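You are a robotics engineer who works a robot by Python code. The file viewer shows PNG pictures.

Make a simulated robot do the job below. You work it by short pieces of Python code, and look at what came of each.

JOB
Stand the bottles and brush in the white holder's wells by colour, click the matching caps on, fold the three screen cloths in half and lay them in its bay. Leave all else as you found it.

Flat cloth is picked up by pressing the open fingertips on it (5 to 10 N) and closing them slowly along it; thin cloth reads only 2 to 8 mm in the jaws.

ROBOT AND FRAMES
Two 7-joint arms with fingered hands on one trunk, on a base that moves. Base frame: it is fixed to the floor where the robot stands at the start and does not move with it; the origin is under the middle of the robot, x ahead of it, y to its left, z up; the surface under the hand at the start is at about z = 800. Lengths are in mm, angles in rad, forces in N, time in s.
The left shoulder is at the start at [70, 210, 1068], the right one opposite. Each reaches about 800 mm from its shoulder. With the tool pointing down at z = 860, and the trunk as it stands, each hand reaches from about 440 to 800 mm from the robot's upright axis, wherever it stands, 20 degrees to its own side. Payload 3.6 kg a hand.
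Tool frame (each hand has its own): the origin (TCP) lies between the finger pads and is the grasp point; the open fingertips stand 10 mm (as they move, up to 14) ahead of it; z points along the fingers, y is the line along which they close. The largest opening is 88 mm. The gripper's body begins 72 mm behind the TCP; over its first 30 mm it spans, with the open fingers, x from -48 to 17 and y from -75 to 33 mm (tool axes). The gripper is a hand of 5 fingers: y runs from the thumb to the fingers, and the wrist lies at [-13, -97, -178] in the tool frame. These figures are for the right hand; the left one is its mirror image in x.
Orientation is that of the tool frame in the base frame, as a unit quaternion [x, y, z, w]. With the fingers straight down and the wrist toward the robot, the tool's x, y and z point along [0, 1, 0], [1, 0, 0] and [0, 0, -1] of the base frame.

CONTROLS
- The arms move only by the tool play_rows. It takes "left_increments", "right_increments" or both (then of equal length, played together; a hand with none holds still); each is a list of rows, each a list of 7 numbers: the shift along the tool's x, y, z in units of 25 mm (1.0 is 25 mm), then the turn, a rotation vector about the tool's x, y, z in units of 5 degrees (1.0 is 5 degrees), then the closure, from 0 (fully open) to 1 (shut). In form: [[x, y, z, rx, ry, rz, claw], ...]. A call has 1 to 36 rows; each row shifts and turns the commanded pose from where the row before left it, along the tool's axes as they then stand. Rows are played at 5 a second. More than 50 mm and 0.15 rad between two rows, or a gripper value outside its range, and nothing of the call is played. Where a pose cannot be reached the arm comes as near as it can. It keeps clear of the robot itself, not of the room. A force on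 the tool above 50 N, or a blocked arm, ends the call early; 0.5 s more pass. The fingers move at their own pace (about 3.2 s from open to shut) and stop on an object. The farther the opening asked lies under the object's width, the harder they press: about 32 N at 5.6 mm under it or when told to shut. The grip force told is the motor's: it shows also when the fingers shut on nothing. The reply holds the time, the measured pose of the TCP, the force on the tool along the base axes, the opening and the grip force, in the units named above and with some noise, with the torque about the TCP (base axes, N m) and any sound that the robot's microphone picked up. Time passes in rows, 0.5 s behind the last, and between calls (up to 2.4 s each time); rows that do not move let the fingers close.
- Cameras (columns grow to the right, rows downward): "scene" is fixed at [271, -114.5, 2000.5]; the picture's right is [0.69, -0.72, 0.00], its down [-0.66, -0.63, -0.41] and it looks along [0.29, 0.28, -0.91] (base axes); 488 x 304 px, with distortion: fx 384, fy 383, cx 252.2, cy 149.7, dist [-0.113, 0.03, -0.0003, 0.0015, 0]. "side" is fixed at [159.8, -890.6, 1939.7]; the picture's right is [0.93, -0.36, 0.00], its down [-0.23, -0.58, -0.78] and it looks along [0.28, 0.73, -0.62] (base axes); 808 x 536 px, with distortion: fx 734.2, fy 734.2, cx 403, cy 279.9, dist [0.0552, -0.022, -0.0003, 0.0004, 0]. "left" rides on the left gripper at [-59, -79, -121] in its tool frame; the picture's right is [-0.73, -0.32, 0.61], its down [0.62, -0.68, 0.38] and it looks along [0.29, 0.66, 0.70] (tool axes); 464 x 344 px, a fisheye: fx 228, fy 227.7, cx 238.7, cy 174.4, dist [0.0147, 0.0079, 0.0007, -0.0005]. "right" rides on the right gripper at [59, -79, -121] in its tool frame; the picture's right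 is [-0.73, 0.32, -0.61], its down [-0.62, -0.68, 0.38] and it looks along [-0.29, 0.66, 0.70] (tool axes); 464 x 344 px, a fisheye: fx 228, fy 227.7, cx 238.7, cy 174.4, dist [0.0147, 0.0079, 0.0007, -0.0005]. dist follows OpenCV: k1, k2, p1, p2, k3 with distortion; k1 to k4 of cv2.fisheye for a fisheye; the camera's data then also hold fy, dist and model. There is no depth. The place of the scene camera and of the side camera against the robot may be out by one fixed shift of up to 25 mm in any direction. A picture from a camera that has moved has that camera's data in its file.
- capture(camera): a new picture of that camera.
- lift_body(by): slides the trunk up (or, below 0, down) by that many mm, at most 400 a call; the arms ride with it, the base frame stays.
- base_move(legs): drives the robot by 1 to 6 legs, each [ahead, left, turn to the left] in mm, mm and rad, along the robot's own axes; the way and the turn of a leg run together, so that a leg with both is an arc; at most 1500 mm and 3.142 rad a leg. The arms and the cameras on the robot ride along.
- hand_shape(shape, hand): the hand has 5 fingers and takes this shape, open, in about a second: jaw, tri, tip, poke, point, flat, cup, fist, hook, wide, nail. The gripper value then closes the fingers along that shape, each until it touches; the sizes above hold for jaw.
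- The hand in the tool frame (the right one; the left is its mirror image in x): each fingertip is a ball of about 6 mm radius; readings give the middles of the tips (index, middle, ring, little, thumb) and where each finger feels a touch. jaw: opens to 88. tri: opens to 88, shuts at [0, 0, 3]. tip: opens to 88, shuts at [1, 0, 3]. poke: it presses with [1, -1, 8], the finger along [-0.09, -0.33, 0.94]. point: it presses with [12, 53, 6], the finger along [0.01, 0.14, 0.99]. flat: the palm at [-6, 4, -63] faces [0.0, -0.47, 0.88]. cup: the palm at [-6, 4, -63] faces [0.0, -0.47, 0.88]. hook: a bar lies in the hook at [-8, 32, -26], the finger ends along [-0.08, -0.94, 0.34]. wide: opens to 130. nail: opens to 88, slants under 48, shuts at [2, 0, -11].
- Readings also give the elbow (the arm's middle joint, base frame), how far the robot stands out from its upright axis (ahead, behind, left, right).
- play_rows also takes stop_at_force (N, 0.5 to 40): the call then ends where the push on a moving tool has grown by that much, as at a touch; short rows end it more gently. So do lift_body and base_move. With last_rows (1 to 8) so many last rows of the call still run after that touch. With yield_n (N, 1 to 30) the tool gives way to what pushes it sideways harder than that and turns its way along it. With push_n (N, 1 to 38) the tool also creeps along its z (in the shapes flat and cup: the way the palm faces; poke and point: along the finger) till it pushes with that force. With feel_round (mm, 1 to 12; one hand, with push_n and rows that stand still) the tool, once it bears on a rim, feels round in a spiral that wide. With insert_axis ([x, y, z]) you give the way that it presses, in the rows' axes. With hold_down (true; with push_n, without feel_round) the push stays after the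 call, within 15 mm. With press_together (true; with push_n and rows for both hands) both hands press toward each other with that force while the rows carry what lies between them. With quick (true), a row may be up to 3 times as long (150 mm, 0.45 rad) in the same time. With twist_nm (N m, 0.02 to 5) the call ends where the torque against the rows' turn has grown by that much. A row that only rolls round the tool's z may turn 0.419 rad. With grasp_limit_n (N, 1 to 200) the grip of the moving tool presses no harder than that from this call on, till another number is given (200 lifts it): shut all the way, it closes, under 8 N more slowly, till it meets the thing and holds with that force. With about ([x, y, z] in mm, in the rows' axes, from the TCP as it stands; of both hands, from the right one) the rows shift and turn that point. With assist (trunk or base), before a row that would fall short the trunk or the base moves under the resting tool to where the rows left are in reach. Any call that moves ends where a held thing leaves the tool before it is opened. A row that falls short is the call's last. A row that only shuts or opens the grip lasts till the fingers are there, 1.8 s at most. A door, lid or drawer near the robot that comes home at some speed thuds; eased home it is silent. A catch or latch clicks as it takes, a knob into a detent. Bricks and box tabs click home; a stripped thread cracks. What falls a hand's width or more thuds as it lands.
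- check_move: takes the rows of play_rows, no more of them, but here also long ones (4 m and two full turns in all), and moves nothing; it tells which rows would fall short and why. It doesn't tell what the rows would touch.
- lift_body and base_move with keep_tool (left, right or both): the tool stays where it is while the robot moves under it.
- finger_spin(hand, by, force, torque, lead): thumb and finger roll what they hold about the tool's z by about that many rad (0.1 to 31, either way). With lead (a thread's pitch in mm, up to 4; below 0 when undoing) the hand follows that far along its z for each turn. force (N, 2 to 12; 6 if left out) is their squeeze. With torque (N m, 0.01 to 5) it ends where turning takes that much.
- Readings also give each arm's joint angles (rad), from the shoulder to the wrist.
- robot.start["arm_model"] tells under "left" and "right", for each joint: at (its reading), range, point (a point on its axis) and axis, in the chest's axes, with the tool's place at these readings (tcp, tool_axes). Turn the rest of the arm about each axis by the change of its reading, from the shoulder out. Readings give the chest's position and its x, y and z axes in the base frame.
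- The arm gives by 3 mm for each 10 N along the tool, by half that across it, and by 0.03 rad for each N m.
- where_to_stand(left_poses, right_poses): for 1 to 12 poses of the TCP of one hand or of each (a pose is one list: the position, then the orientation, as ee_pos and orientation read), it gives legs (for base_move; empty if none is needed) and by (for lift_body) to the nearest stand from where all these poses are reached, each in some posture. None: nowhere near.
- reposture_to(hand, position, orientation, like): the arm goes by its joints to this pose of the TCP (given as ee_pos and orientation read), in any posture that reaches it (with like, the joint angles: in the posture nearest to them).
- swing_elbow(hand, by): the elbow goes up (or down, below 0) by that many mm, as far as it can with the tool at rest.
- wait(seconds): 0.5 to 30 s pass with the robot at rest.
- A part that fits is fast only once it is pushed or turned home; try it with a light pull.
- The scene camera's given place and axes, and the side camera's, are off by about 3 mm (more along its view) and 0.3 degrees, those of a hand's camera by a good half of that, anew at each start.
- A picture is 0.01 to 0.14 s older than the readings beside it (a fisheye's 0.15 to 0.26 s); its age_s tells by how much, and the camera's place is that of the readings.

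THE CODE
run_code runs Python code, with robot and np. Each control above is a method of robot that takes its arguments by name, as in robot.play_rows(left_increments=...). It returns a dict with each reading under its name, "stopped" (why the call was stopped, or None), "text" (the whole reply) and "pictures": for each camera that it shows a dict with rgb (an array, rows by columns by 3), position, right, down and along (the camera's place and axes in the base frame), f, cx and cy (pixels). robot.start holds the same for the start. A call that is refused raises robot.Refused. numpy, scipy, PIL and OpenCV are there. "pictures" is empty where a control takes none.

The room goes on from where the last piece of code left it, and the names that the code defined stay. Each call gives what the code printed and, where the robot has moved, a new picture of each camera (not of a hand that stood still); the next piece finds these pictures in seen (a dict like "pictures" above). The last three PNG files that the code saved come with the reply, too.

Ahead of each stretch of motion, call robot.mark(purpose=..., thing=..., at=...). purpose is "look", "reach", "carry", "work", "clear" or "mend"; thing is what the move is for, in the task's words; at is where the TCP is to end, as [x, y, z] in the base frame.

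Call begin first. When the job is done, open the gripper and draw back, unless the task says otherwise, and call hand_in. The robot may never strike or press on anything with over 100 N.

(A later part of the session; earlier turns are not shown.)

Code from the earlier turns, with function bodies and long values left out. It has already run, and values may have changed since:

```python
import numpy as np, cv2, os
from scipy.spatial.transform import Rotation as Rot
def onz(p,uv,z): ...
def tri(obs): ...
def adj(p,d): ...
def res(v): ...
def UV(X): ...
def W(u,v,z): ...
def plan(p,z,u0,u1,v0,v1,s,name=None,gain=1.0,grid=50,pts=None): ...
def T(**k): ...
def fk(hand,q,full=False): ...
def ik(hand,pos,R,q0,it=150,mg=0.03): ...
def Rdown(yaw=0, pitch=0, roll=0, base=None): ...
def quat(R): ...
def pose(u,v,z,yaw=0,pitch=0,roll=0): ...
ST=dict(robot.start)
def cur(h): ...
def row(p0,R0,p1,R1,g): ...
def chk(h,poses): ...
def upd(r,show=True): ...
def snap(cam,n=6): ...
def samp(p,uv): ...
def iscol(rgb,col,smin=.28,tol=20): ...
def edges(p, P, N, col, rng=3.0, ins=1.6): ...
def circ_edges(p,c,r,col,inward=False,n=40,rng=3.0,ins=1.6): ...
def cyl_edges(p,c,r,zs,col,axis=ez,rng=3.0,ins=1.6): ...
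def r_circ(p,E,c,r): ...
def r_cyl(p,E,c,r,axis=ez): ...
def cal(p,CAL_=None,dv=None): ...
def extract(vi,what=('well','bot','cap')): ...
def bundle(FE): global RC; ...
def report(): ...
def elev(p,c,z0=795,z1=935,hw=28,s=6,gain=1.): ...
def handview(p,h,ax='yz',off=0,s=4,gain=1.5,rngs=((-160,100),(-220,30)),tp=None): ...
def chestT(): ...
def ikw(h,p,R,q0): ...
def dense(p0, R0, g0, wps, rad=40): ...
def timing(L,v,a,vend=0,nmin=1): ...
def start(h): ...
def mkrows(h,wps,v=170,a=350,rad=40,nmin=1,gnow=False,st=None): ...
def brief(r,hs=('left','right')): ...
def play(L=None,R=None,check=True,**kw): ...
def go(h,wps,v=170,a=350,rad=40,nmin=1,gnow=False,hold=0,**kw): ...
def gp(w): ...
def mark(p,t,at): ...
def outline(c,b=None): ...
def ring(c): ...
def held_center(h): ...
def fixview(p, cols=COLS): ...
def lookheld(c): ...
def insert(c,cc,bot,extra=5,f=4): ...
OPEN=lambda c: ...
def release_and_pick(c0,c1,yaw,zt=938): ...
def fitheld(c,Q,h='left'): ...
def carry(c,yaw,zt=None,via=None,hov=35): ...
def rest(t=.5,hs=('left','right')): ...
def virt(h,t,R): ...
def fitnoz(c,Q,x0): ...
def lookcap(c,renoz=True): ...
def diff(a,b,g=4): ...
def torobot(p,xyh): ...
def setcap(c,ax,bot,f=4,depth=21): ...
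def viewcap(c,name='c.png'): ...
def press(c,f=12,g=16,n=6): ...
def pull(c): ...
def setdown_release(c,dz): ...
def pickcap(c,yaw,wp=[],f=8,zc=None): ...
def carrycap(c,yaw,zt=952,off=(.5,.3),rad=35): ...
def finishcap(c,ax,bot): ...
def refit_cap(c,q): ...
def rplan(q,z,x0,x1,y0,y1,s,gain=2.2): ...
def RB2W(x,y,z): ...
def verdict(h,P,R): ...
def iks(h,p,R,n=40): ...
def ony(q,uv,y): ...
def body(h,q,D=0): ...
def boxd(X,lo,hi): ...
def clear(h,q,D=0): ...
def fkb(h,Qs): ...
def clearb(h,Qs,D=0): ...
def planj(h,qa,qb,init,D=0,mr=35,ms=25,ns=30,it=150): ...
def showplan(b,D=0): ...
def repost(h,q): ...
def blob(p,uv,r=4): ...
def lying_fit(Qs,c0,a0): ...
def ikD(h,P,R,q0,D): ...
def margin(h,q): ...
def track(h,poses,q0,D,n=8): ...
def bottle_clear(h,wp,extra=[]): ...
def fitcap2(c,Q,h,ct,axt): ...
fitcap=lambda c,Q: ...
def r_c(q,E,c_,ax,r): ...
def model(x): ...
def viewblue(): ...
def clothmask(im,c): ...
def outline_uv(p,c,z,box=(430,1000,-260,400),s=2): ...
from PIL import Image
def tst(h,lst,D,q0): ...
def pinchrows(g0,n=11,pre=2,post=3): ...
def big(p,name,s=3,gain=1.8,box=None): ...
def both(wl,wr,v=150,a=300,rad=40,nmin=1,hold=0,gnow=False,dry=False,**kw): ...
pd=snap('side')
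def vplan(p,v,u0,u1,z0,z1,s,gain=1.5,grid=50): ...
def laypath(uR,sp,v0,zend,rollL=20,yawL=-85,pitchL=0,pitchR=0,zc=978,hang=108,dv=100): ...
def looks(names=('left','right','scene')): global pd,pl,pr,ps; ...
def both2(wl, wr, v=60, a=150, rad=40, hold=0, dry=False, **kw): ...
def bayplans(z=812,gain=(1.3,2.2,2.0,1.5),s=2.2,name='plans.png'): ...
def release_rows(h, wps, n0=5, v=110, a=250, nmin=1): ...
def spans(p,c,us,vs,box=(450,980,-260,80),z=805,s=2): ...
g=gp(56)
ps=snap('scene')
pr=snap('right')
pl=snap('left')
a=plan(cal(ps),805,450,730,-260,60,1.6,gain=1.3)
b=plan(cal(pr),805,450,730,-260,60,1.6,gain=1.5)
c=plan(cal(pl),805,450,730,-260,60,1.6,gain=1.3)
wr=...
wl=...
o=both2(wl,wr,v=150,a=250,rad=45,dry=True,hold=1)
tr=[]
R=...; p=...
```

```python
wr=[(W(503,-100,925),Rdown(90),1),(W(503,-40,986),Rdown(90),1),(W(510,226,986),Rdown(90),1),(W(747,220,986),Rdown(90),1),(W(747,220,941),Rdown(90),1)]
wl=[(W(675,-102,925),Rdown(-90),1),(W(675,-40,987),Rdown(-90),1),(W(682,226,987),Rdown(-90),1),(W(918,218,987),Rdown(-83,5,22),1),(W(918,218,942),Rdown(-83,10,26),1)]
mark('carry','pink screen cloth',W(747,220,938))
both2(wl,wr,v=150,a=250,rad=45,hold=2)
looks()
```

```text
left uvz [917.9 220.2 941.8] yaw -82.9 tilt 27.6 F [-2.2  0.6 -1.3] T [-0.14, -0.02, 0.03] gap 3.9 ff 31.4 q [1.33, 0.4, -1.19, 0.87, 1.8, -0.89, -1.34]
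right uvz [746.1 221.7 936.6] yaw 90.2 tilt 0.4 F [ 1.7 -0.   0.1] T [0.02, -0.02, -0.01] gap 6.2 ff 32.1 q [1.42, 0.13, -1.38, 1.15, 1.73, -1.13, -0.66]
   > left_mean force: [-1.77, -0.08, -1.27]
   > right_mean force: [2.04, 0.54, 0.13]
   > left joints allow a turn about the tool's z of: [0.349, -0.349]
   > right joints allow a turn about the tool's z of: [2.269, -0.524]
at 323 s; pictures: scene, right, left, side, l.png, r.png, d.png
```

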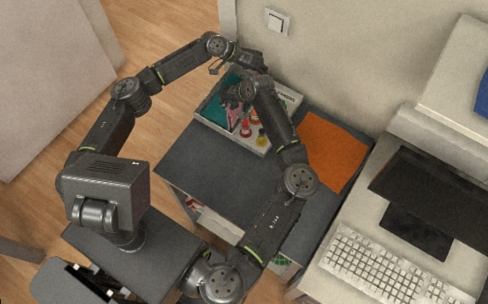

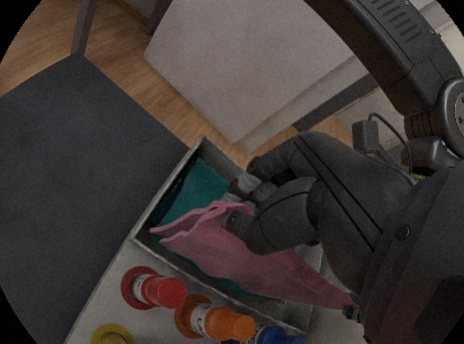

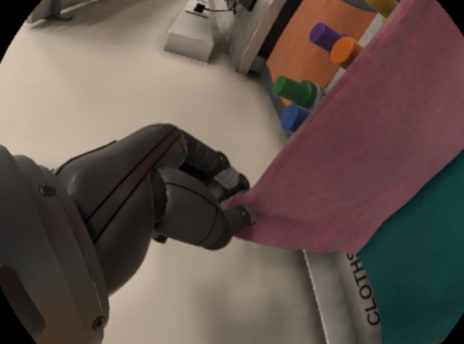

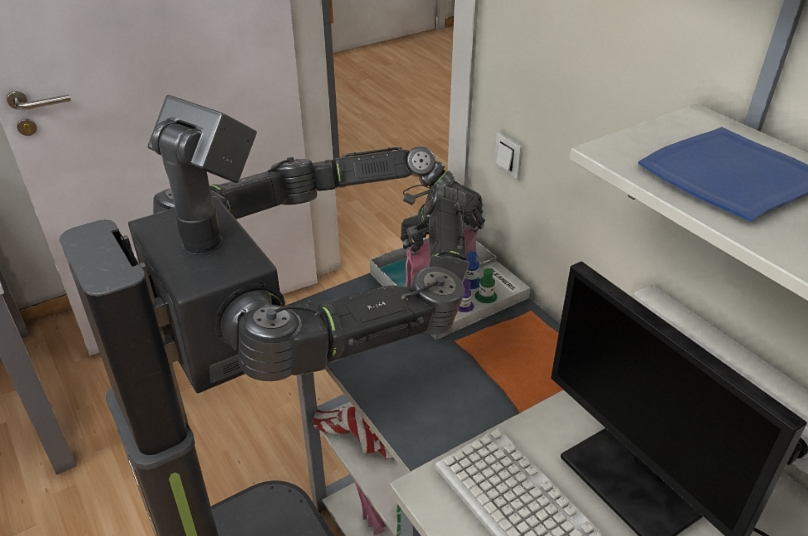

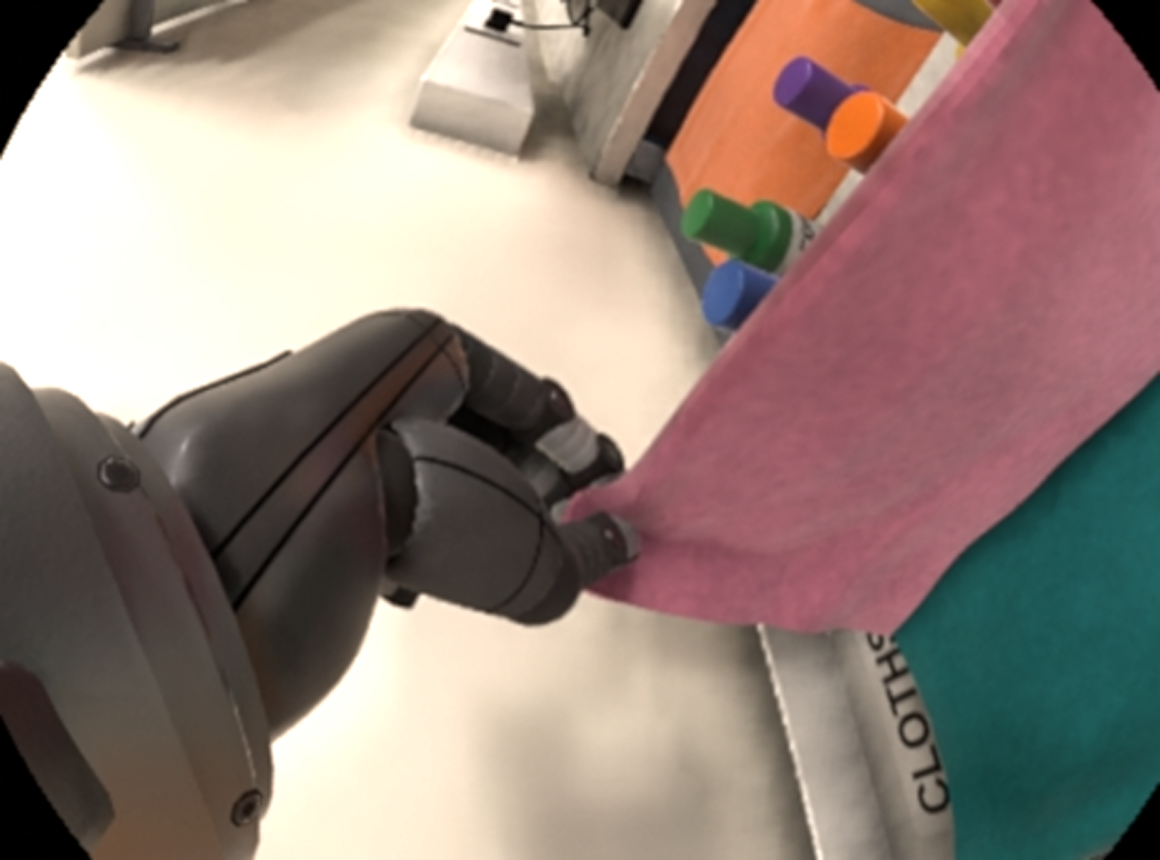

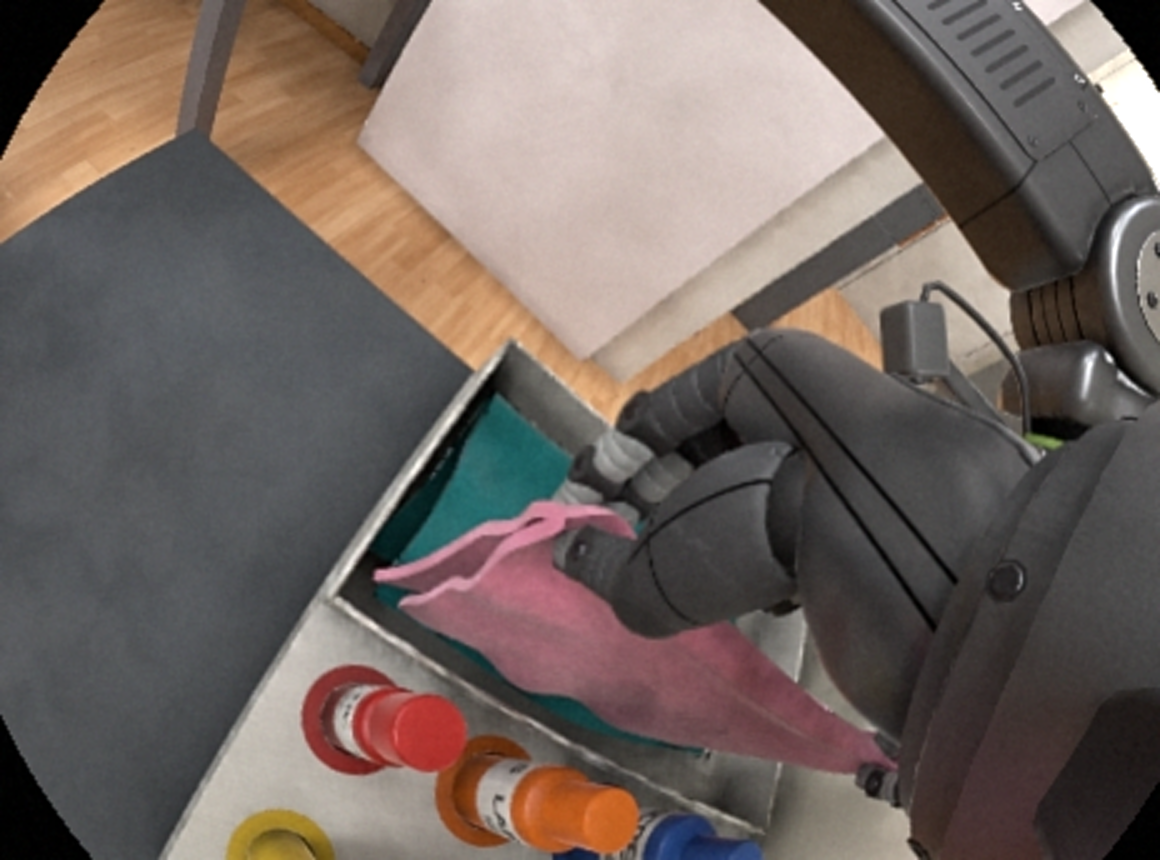

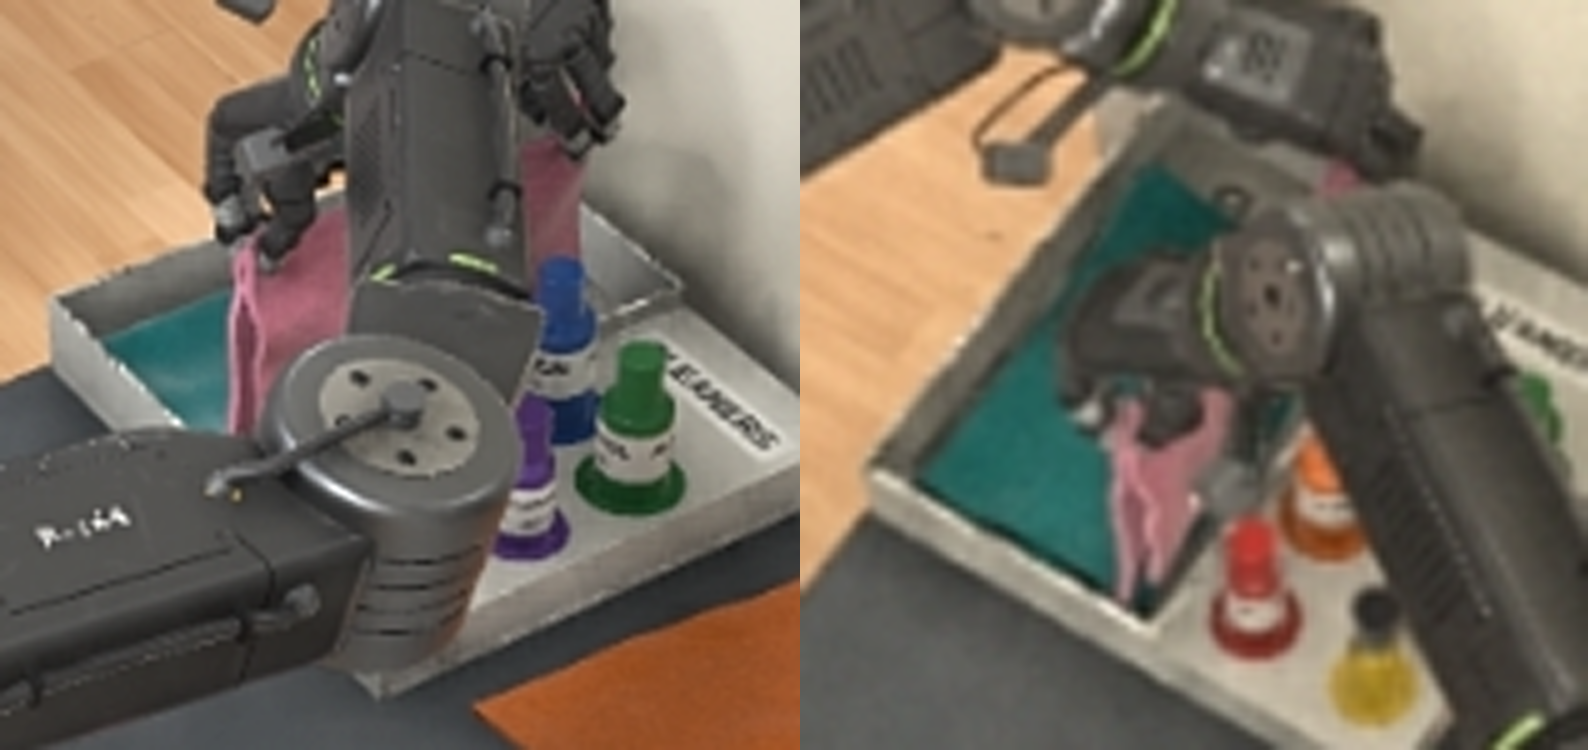

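```python
ql=cal(pl);qr=cal(pr);qs=cal(ps)
for a_,b_ in(((376,575),(1122,598)),((401,603),(1153,578))):
    X,e=tri([(qr,np.array(a_)/2.5-.3),(qs,np.array([(b_[0]-800)/7.5+185-.43,b_[1]/7.5+50-.43]))]);print(UV(X),e.round(1))
for z in(820,830,840):
    print(z,'L far corner',UV(onz(ql,(893/2.5,634/2.5),z)),'L mid',UV(onz(ql,(965/2.5,550/2.5),z)),UV(onz(ql,(1150/2.5,385/2.5),z)),'R near',UV(onz(qr,(376/2.5,575/2.5),z)),UV(onz(qr,(401/2.5,603/2.5),z)),'R mid',UV(onz(qr,(510/2.5,682/2.5),z)),UV(onz(qr,(620/2.5,730/2.5),z)))
```

```text
[719.9 218.2 827. ] [ 0.1 -0.1  0.3  0.2]
[734.1 212.6 832.4] [-0.   0.1 -0.2 -0.1]
820 L far corner [[928.4 244.3 820. ]] L mid [[886.4 232.9 820. ]] [[802.6 231.7 820. ]] R near [[721.3 220.3 820. ]] [[737.1 216.4 820. ]] R mid [[800.3 212.9 820. ]] [[869.8 219.5 820. ]]
830 L far corner [[921.8 247.1 830. ]] L mid [[882.  236.3 830. ]] [[802.7 235.2 830. ]] R near [[719.9 217.  830. ]] [[735.  213.3 830. ]] R mid [[795.5 209.9 830. ]] [[862.1 216.2 830. ]]
840 L far corner [[915.2 250.  840. ]] L mid [[877.7 239.8 840. ]] [[802.7 238.7 840. ]] R near [[718.4 213.8 840. ]] [[732.8 210.2 840. ]] R mid [[790.7 207.  840. ]] [[854.4 213.  840. ]]
at 323 s; pictures: none, as the robot has not moved
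```

```python
uR=746;uL=916.5
wl=[(W(uL,212,933),Rdown(-83,17,28),1),(W(uL,221,915),Rdown(-83,17,29),1),(W(uL,255,894),Rdown(-83,15,29),1),(W(uL,290,868),Rdown(-83,10,29),1),(W(uL,314,838),Rdown(-83,4,29),1)]
wr=[(W(uR,215,930),Rdown(90),1),(W(uR,224,913),Rdown(90,-1),1),(W(uR,256,893),Rdown(90,-3),1),(W(uR,290,867),Rdown(90,-5),1),(W(uR,314,837),Rdown(90,-4),1)]
print(bottle_clear('left',wl).min(),bottle_clear('right',wr).min())
mark('carry','pink screen cloth',W(uR,314,837))
both2(wl,wr,v=65,a=150,rad=12,hold=2)
looks();bayplans(z=818,s=2.0,gain=(1.3,2,1.8,1.4))
```

```text
40.0 18.0
left uvz [917.  314.7 836.5] yaw -83.3 tilt 29.3 F [-0.9 -0.1 -1.9] T [-0.15, -0.07, 0.03] gap 3.9 ff 32.0 q [1.17, 0.45, -1.13, 0.69, 1.86, -0.88, -1.72]
right uvz [747.6 314.7 836.1] yaw 90.1 tilt 4.3 F [ 1.2 -0.5  0.5] T [0.06, 0.09, 0.03] gap 6.2 ff 31.7 q [1.3, -0.35, -1.4, 0.44, 1.67, -1.07, -0.92]
   > left_mean force: [-0.97, -0.35, -1.74]
   > right_mean force: [1.61, -0.33, 0.09]
   > left joints allow a turn about the tool's z of: [0.175, -0.524]
   > right joints allow a turn about the tool's z of: [1.571, 0.0]
at 327 s; pictures: scene, right, left, side, r.png, d.png, plans.png
```

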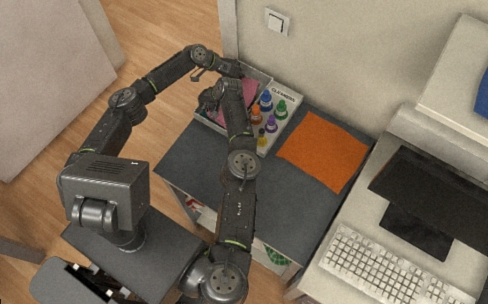

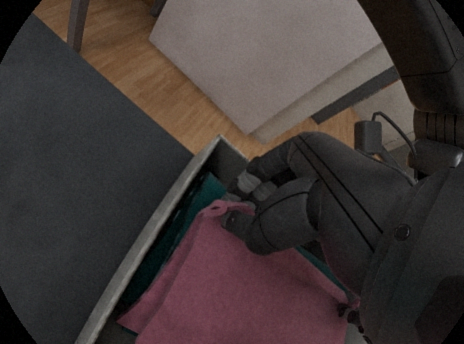

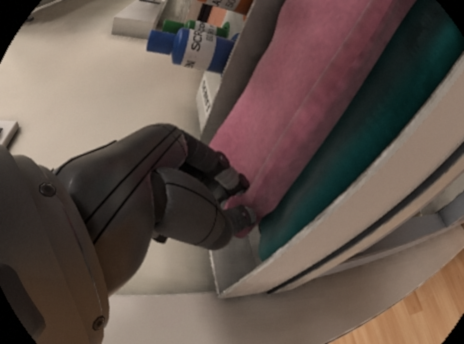

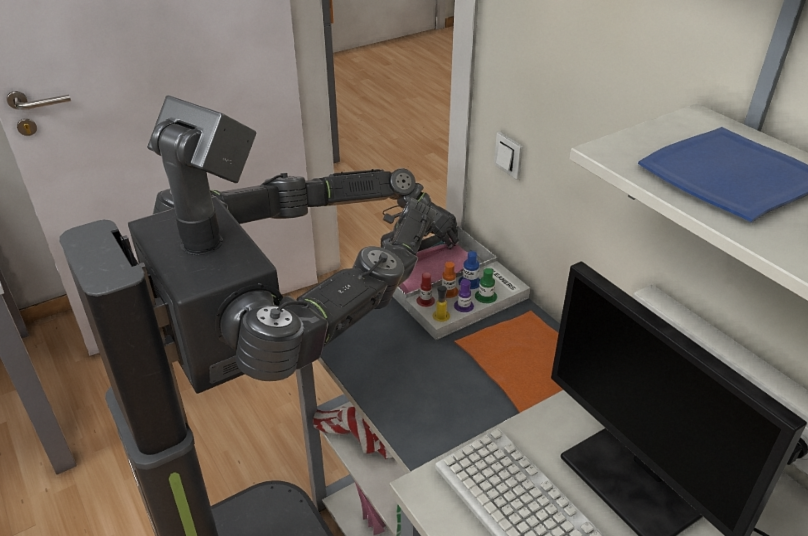

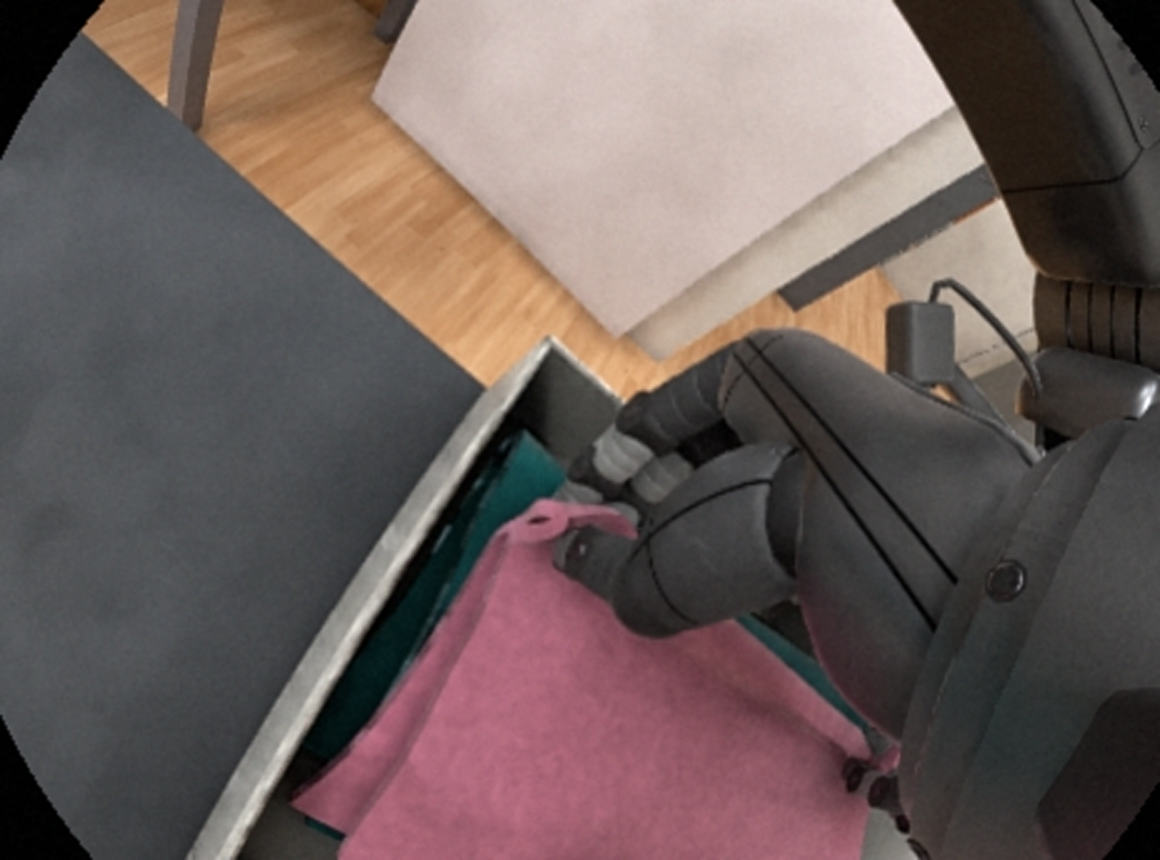

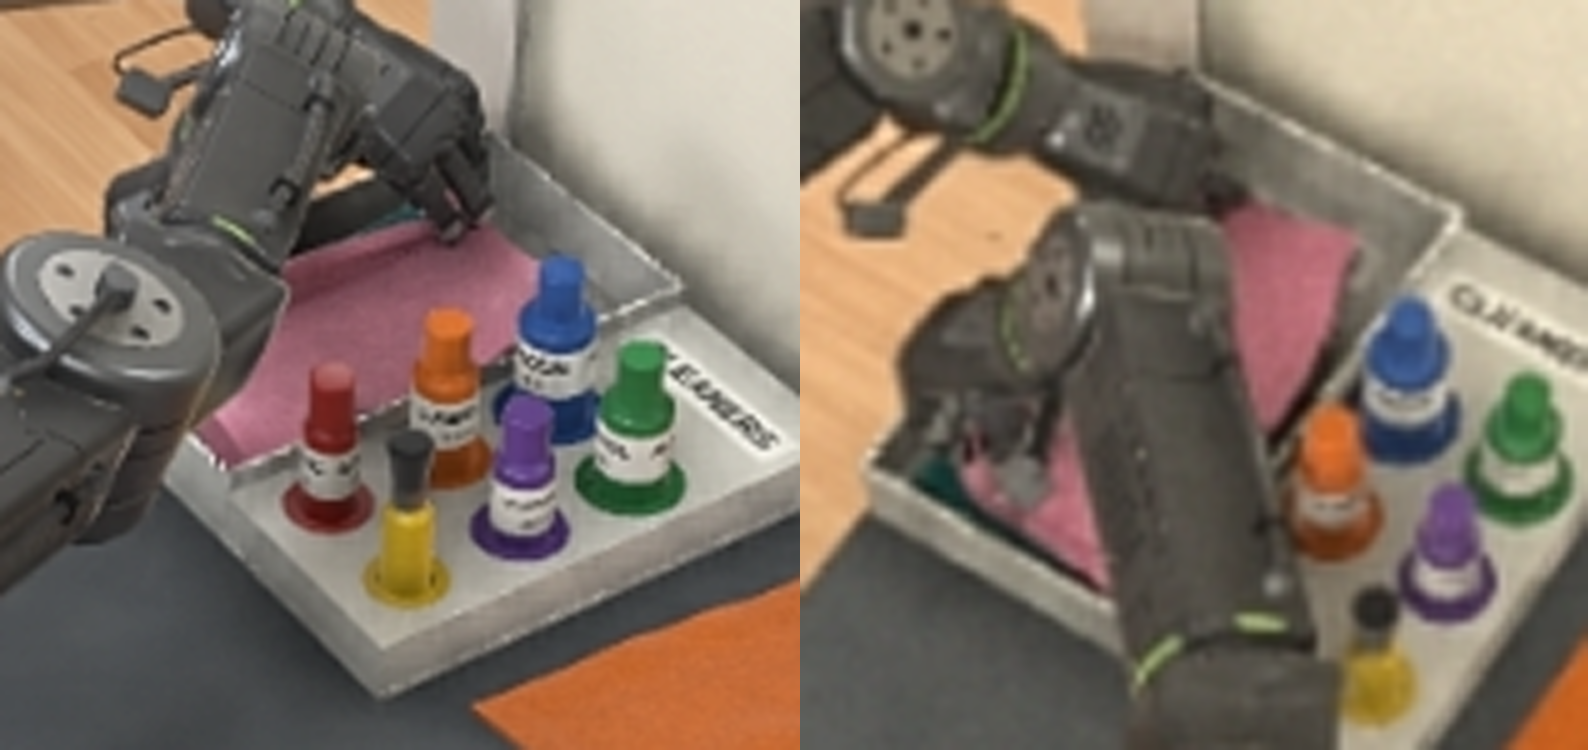

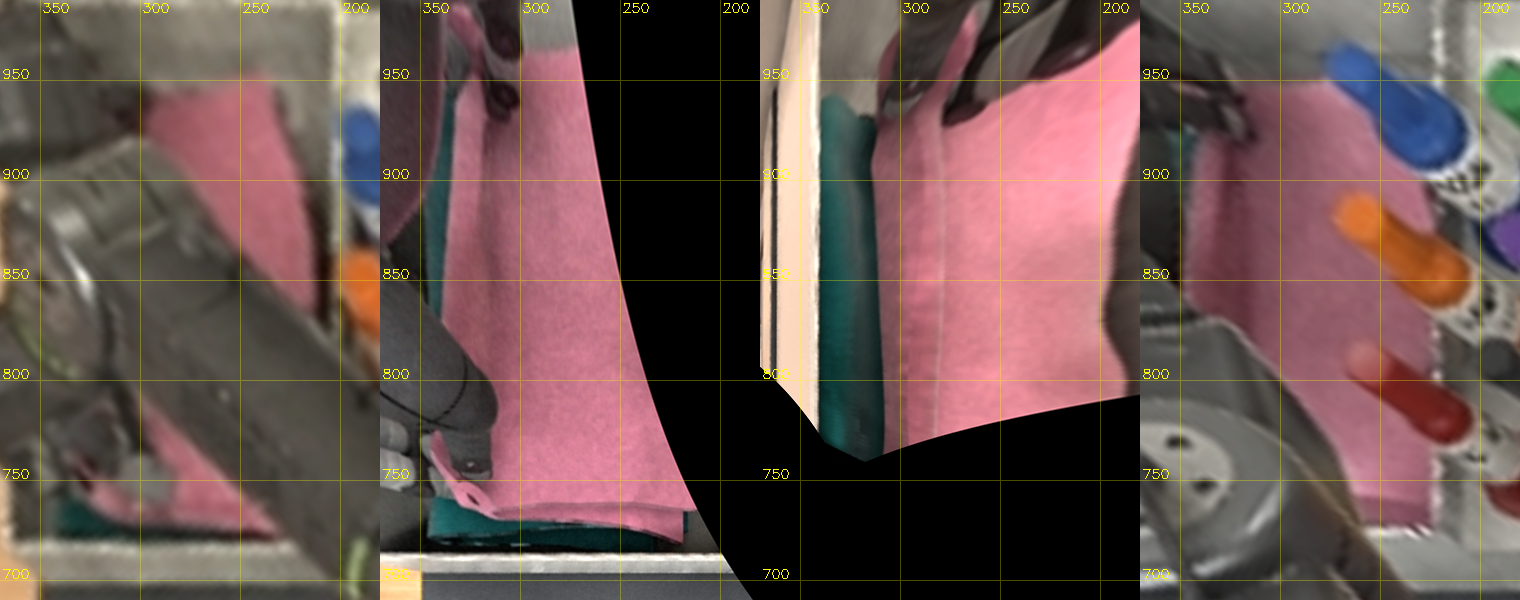

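```python
big(pl,'l.png',4,1.9,(130,0,464,300));big(ps,'s.png',14,1.4,(215,60,285,140));big(pd,'d.png',12,1.5,(390,220,500,320));
```

```text
at 327 s; pictures: l.png, s.png, d.png
```

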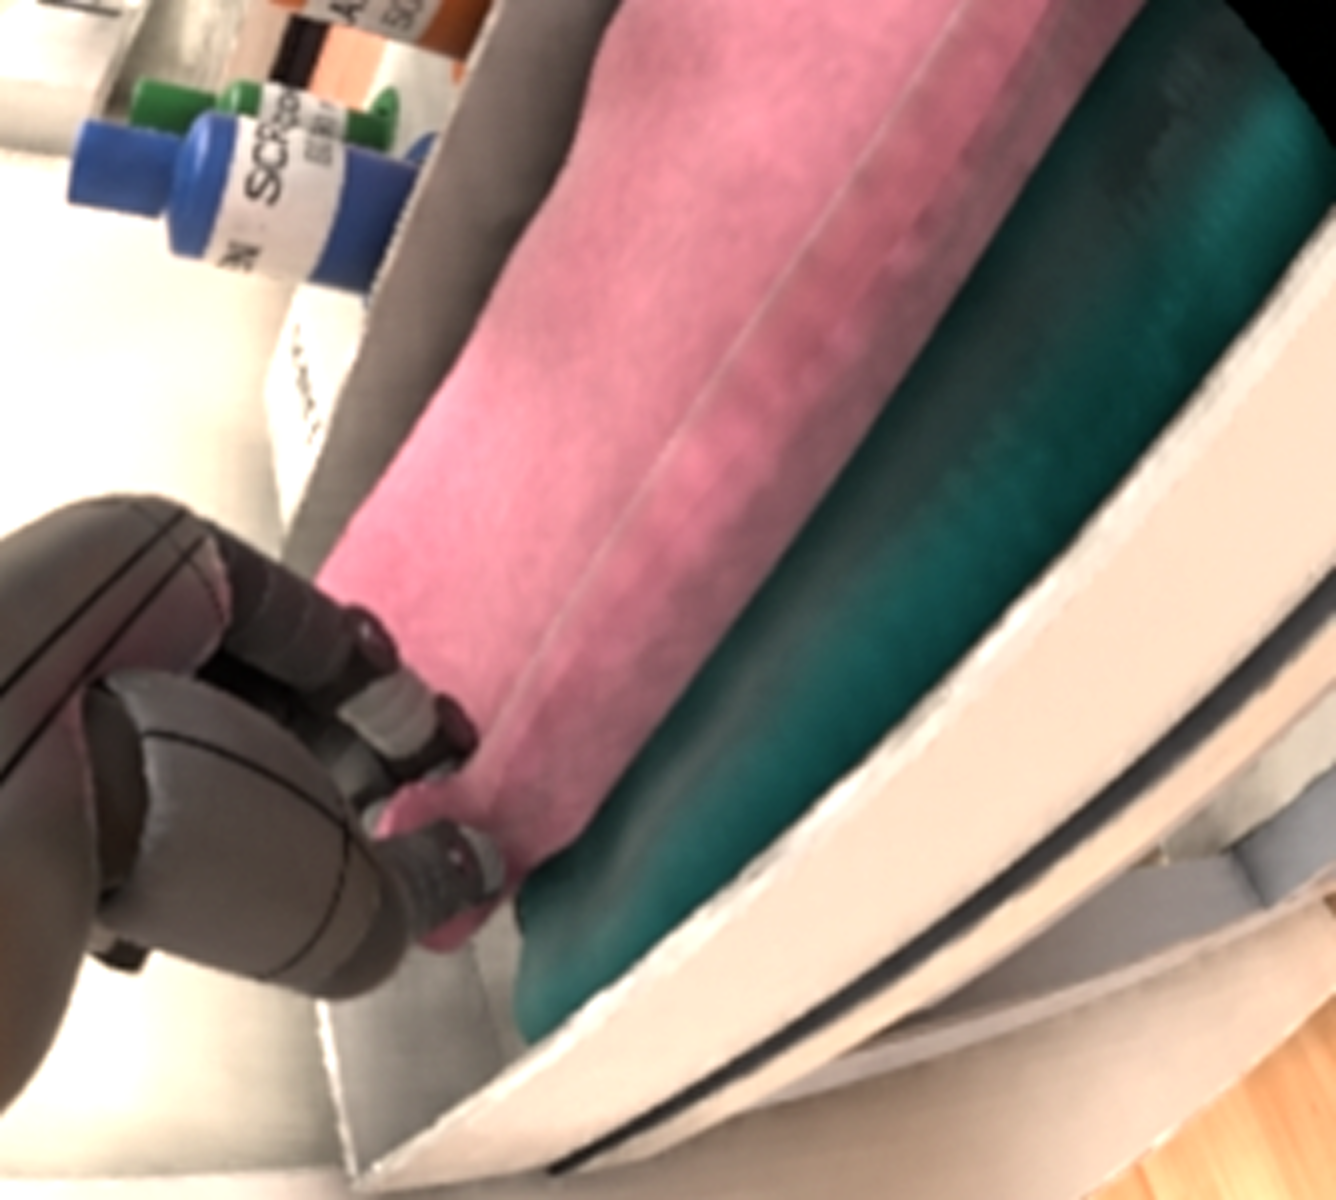

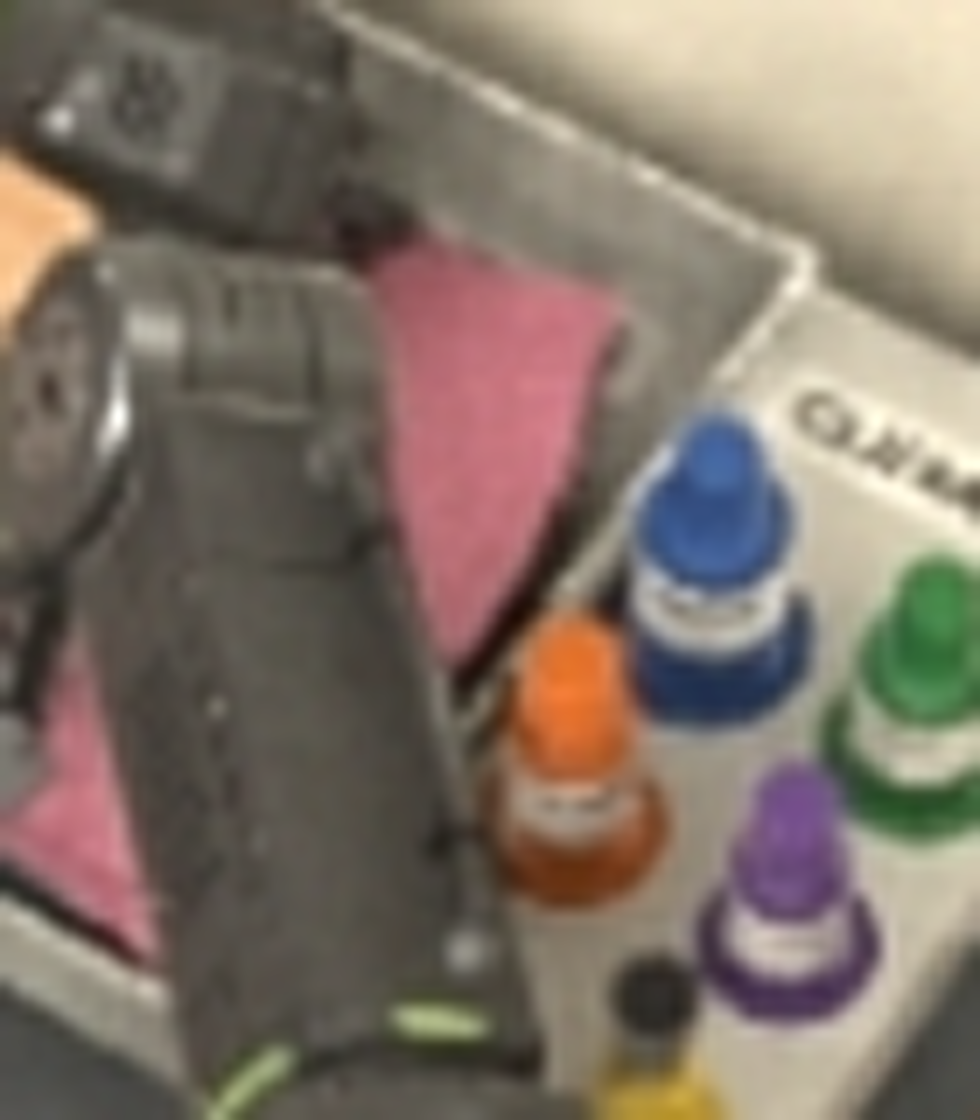

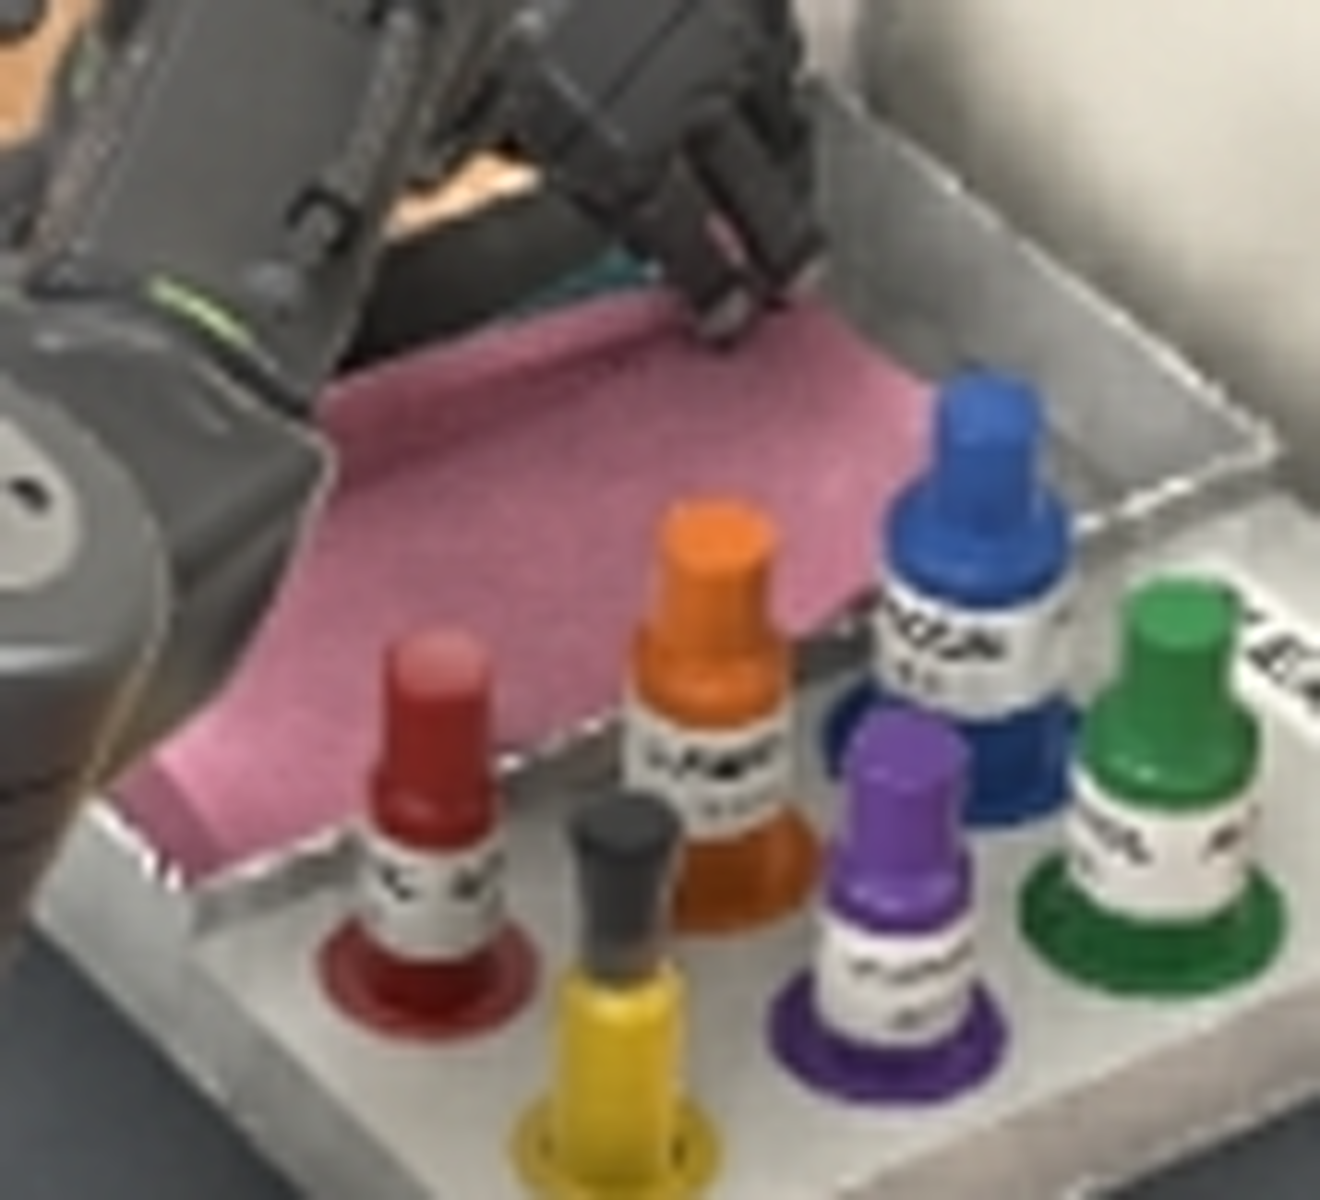

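```python
ql=cal(pl);qs=cal(ps);qr=cal(pr);qd=cal(pd)
El=np.array([(320,580),(350,525),(410,440),(470,335),(520,240),(565,165),(590,80),(620,5)])/4+[130-.38,-.38]
Es=np.array([(628,297),(600,360),(578,440),(552,500),(520,555),(480,620),(455,670)])/14+[215-.46,60-.46]
for e in El:
    best=[]
    for z in np.arange(810,850,.5):
        a_=UV(onz(ql,e,z)[0]);b_=np.array([UV(onz(qs,k,z)[0]) for k in Es])[::-1]
        best.append((abs(a_[1]-np.interp(a_[0],b_[:,0],b_[:,1])),z,a_[0],a_[1]))
    print(np.round(min(best),1))
for z in(815,825,835):print(z,UV(onz(qs,Es[0],z)[0]))
```

```text
[  0.1 842.5 934.7 226.1]
[  0.4 839.5 919.5 223.1]
[  0.5 832.  897.  218. ]
[  0.6 827.5 870.3 213.8]
[  0.  826.  846.7 212.8]
[  0.  823.5 828.5 211. ]
[  0.3 826.5 810.3 210.3]
[  0.4 827.5 793.9 209.3]
815 [956.1 236.8 815. ]
825 [950.2 233.3 825. ]
835 [944.3 229.9 835. ]
at 327 s; pictures: none, as the robot has not moved
```

```python
wl=[(W(uL,298,868),Rdown(-83,10,28),1),(W(uL,272,900),Rdown(-83,15,28),1)]
wr=[(W(uR+1,298,866),Rdown(90,-4),1),(W(uR+1,272,896),Rdown(90,-3),1)]
mark('mend','pink screen cloth',W(uR,272,896))
both2(wl,wr,v=65,a=150,rad=15,hold=2)
looks()
```

```text
left uvz [916.6 271.3 900.4] yaw -83.1 tilt 31.4 F [-1.6  0.5 -2.6] T [-0.25, -0.06, -0.05] gap 3.9 ff 31.6 q [1.2, 0.49, -1.1, 0.85, 1.94, -0.86, -1.58]
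right uvz [745.6 271.6 896. ] yaw 90.1 tilt 2.9 F [ 2.1  0.5 -0.9] T [0.03, 0.08, 0.04] gap 6.2 ff 32.2 q [1.4, -0.06, -1.47, 0.92, 1.74, -1.08, -0.7]
   > left_mean force: [-1.85, 0.15, -2.45]
   > right_mean force: [2.06, 0.74, -0.78]
   > left joints allow a turn about the tool's z of: [0.349, -0.524]
   > right joints allow a turn about the tool's z of: [1.92, -0.349]
at 329 s; pictures: scene, right, left, side, l.png, r.png, d.png
```

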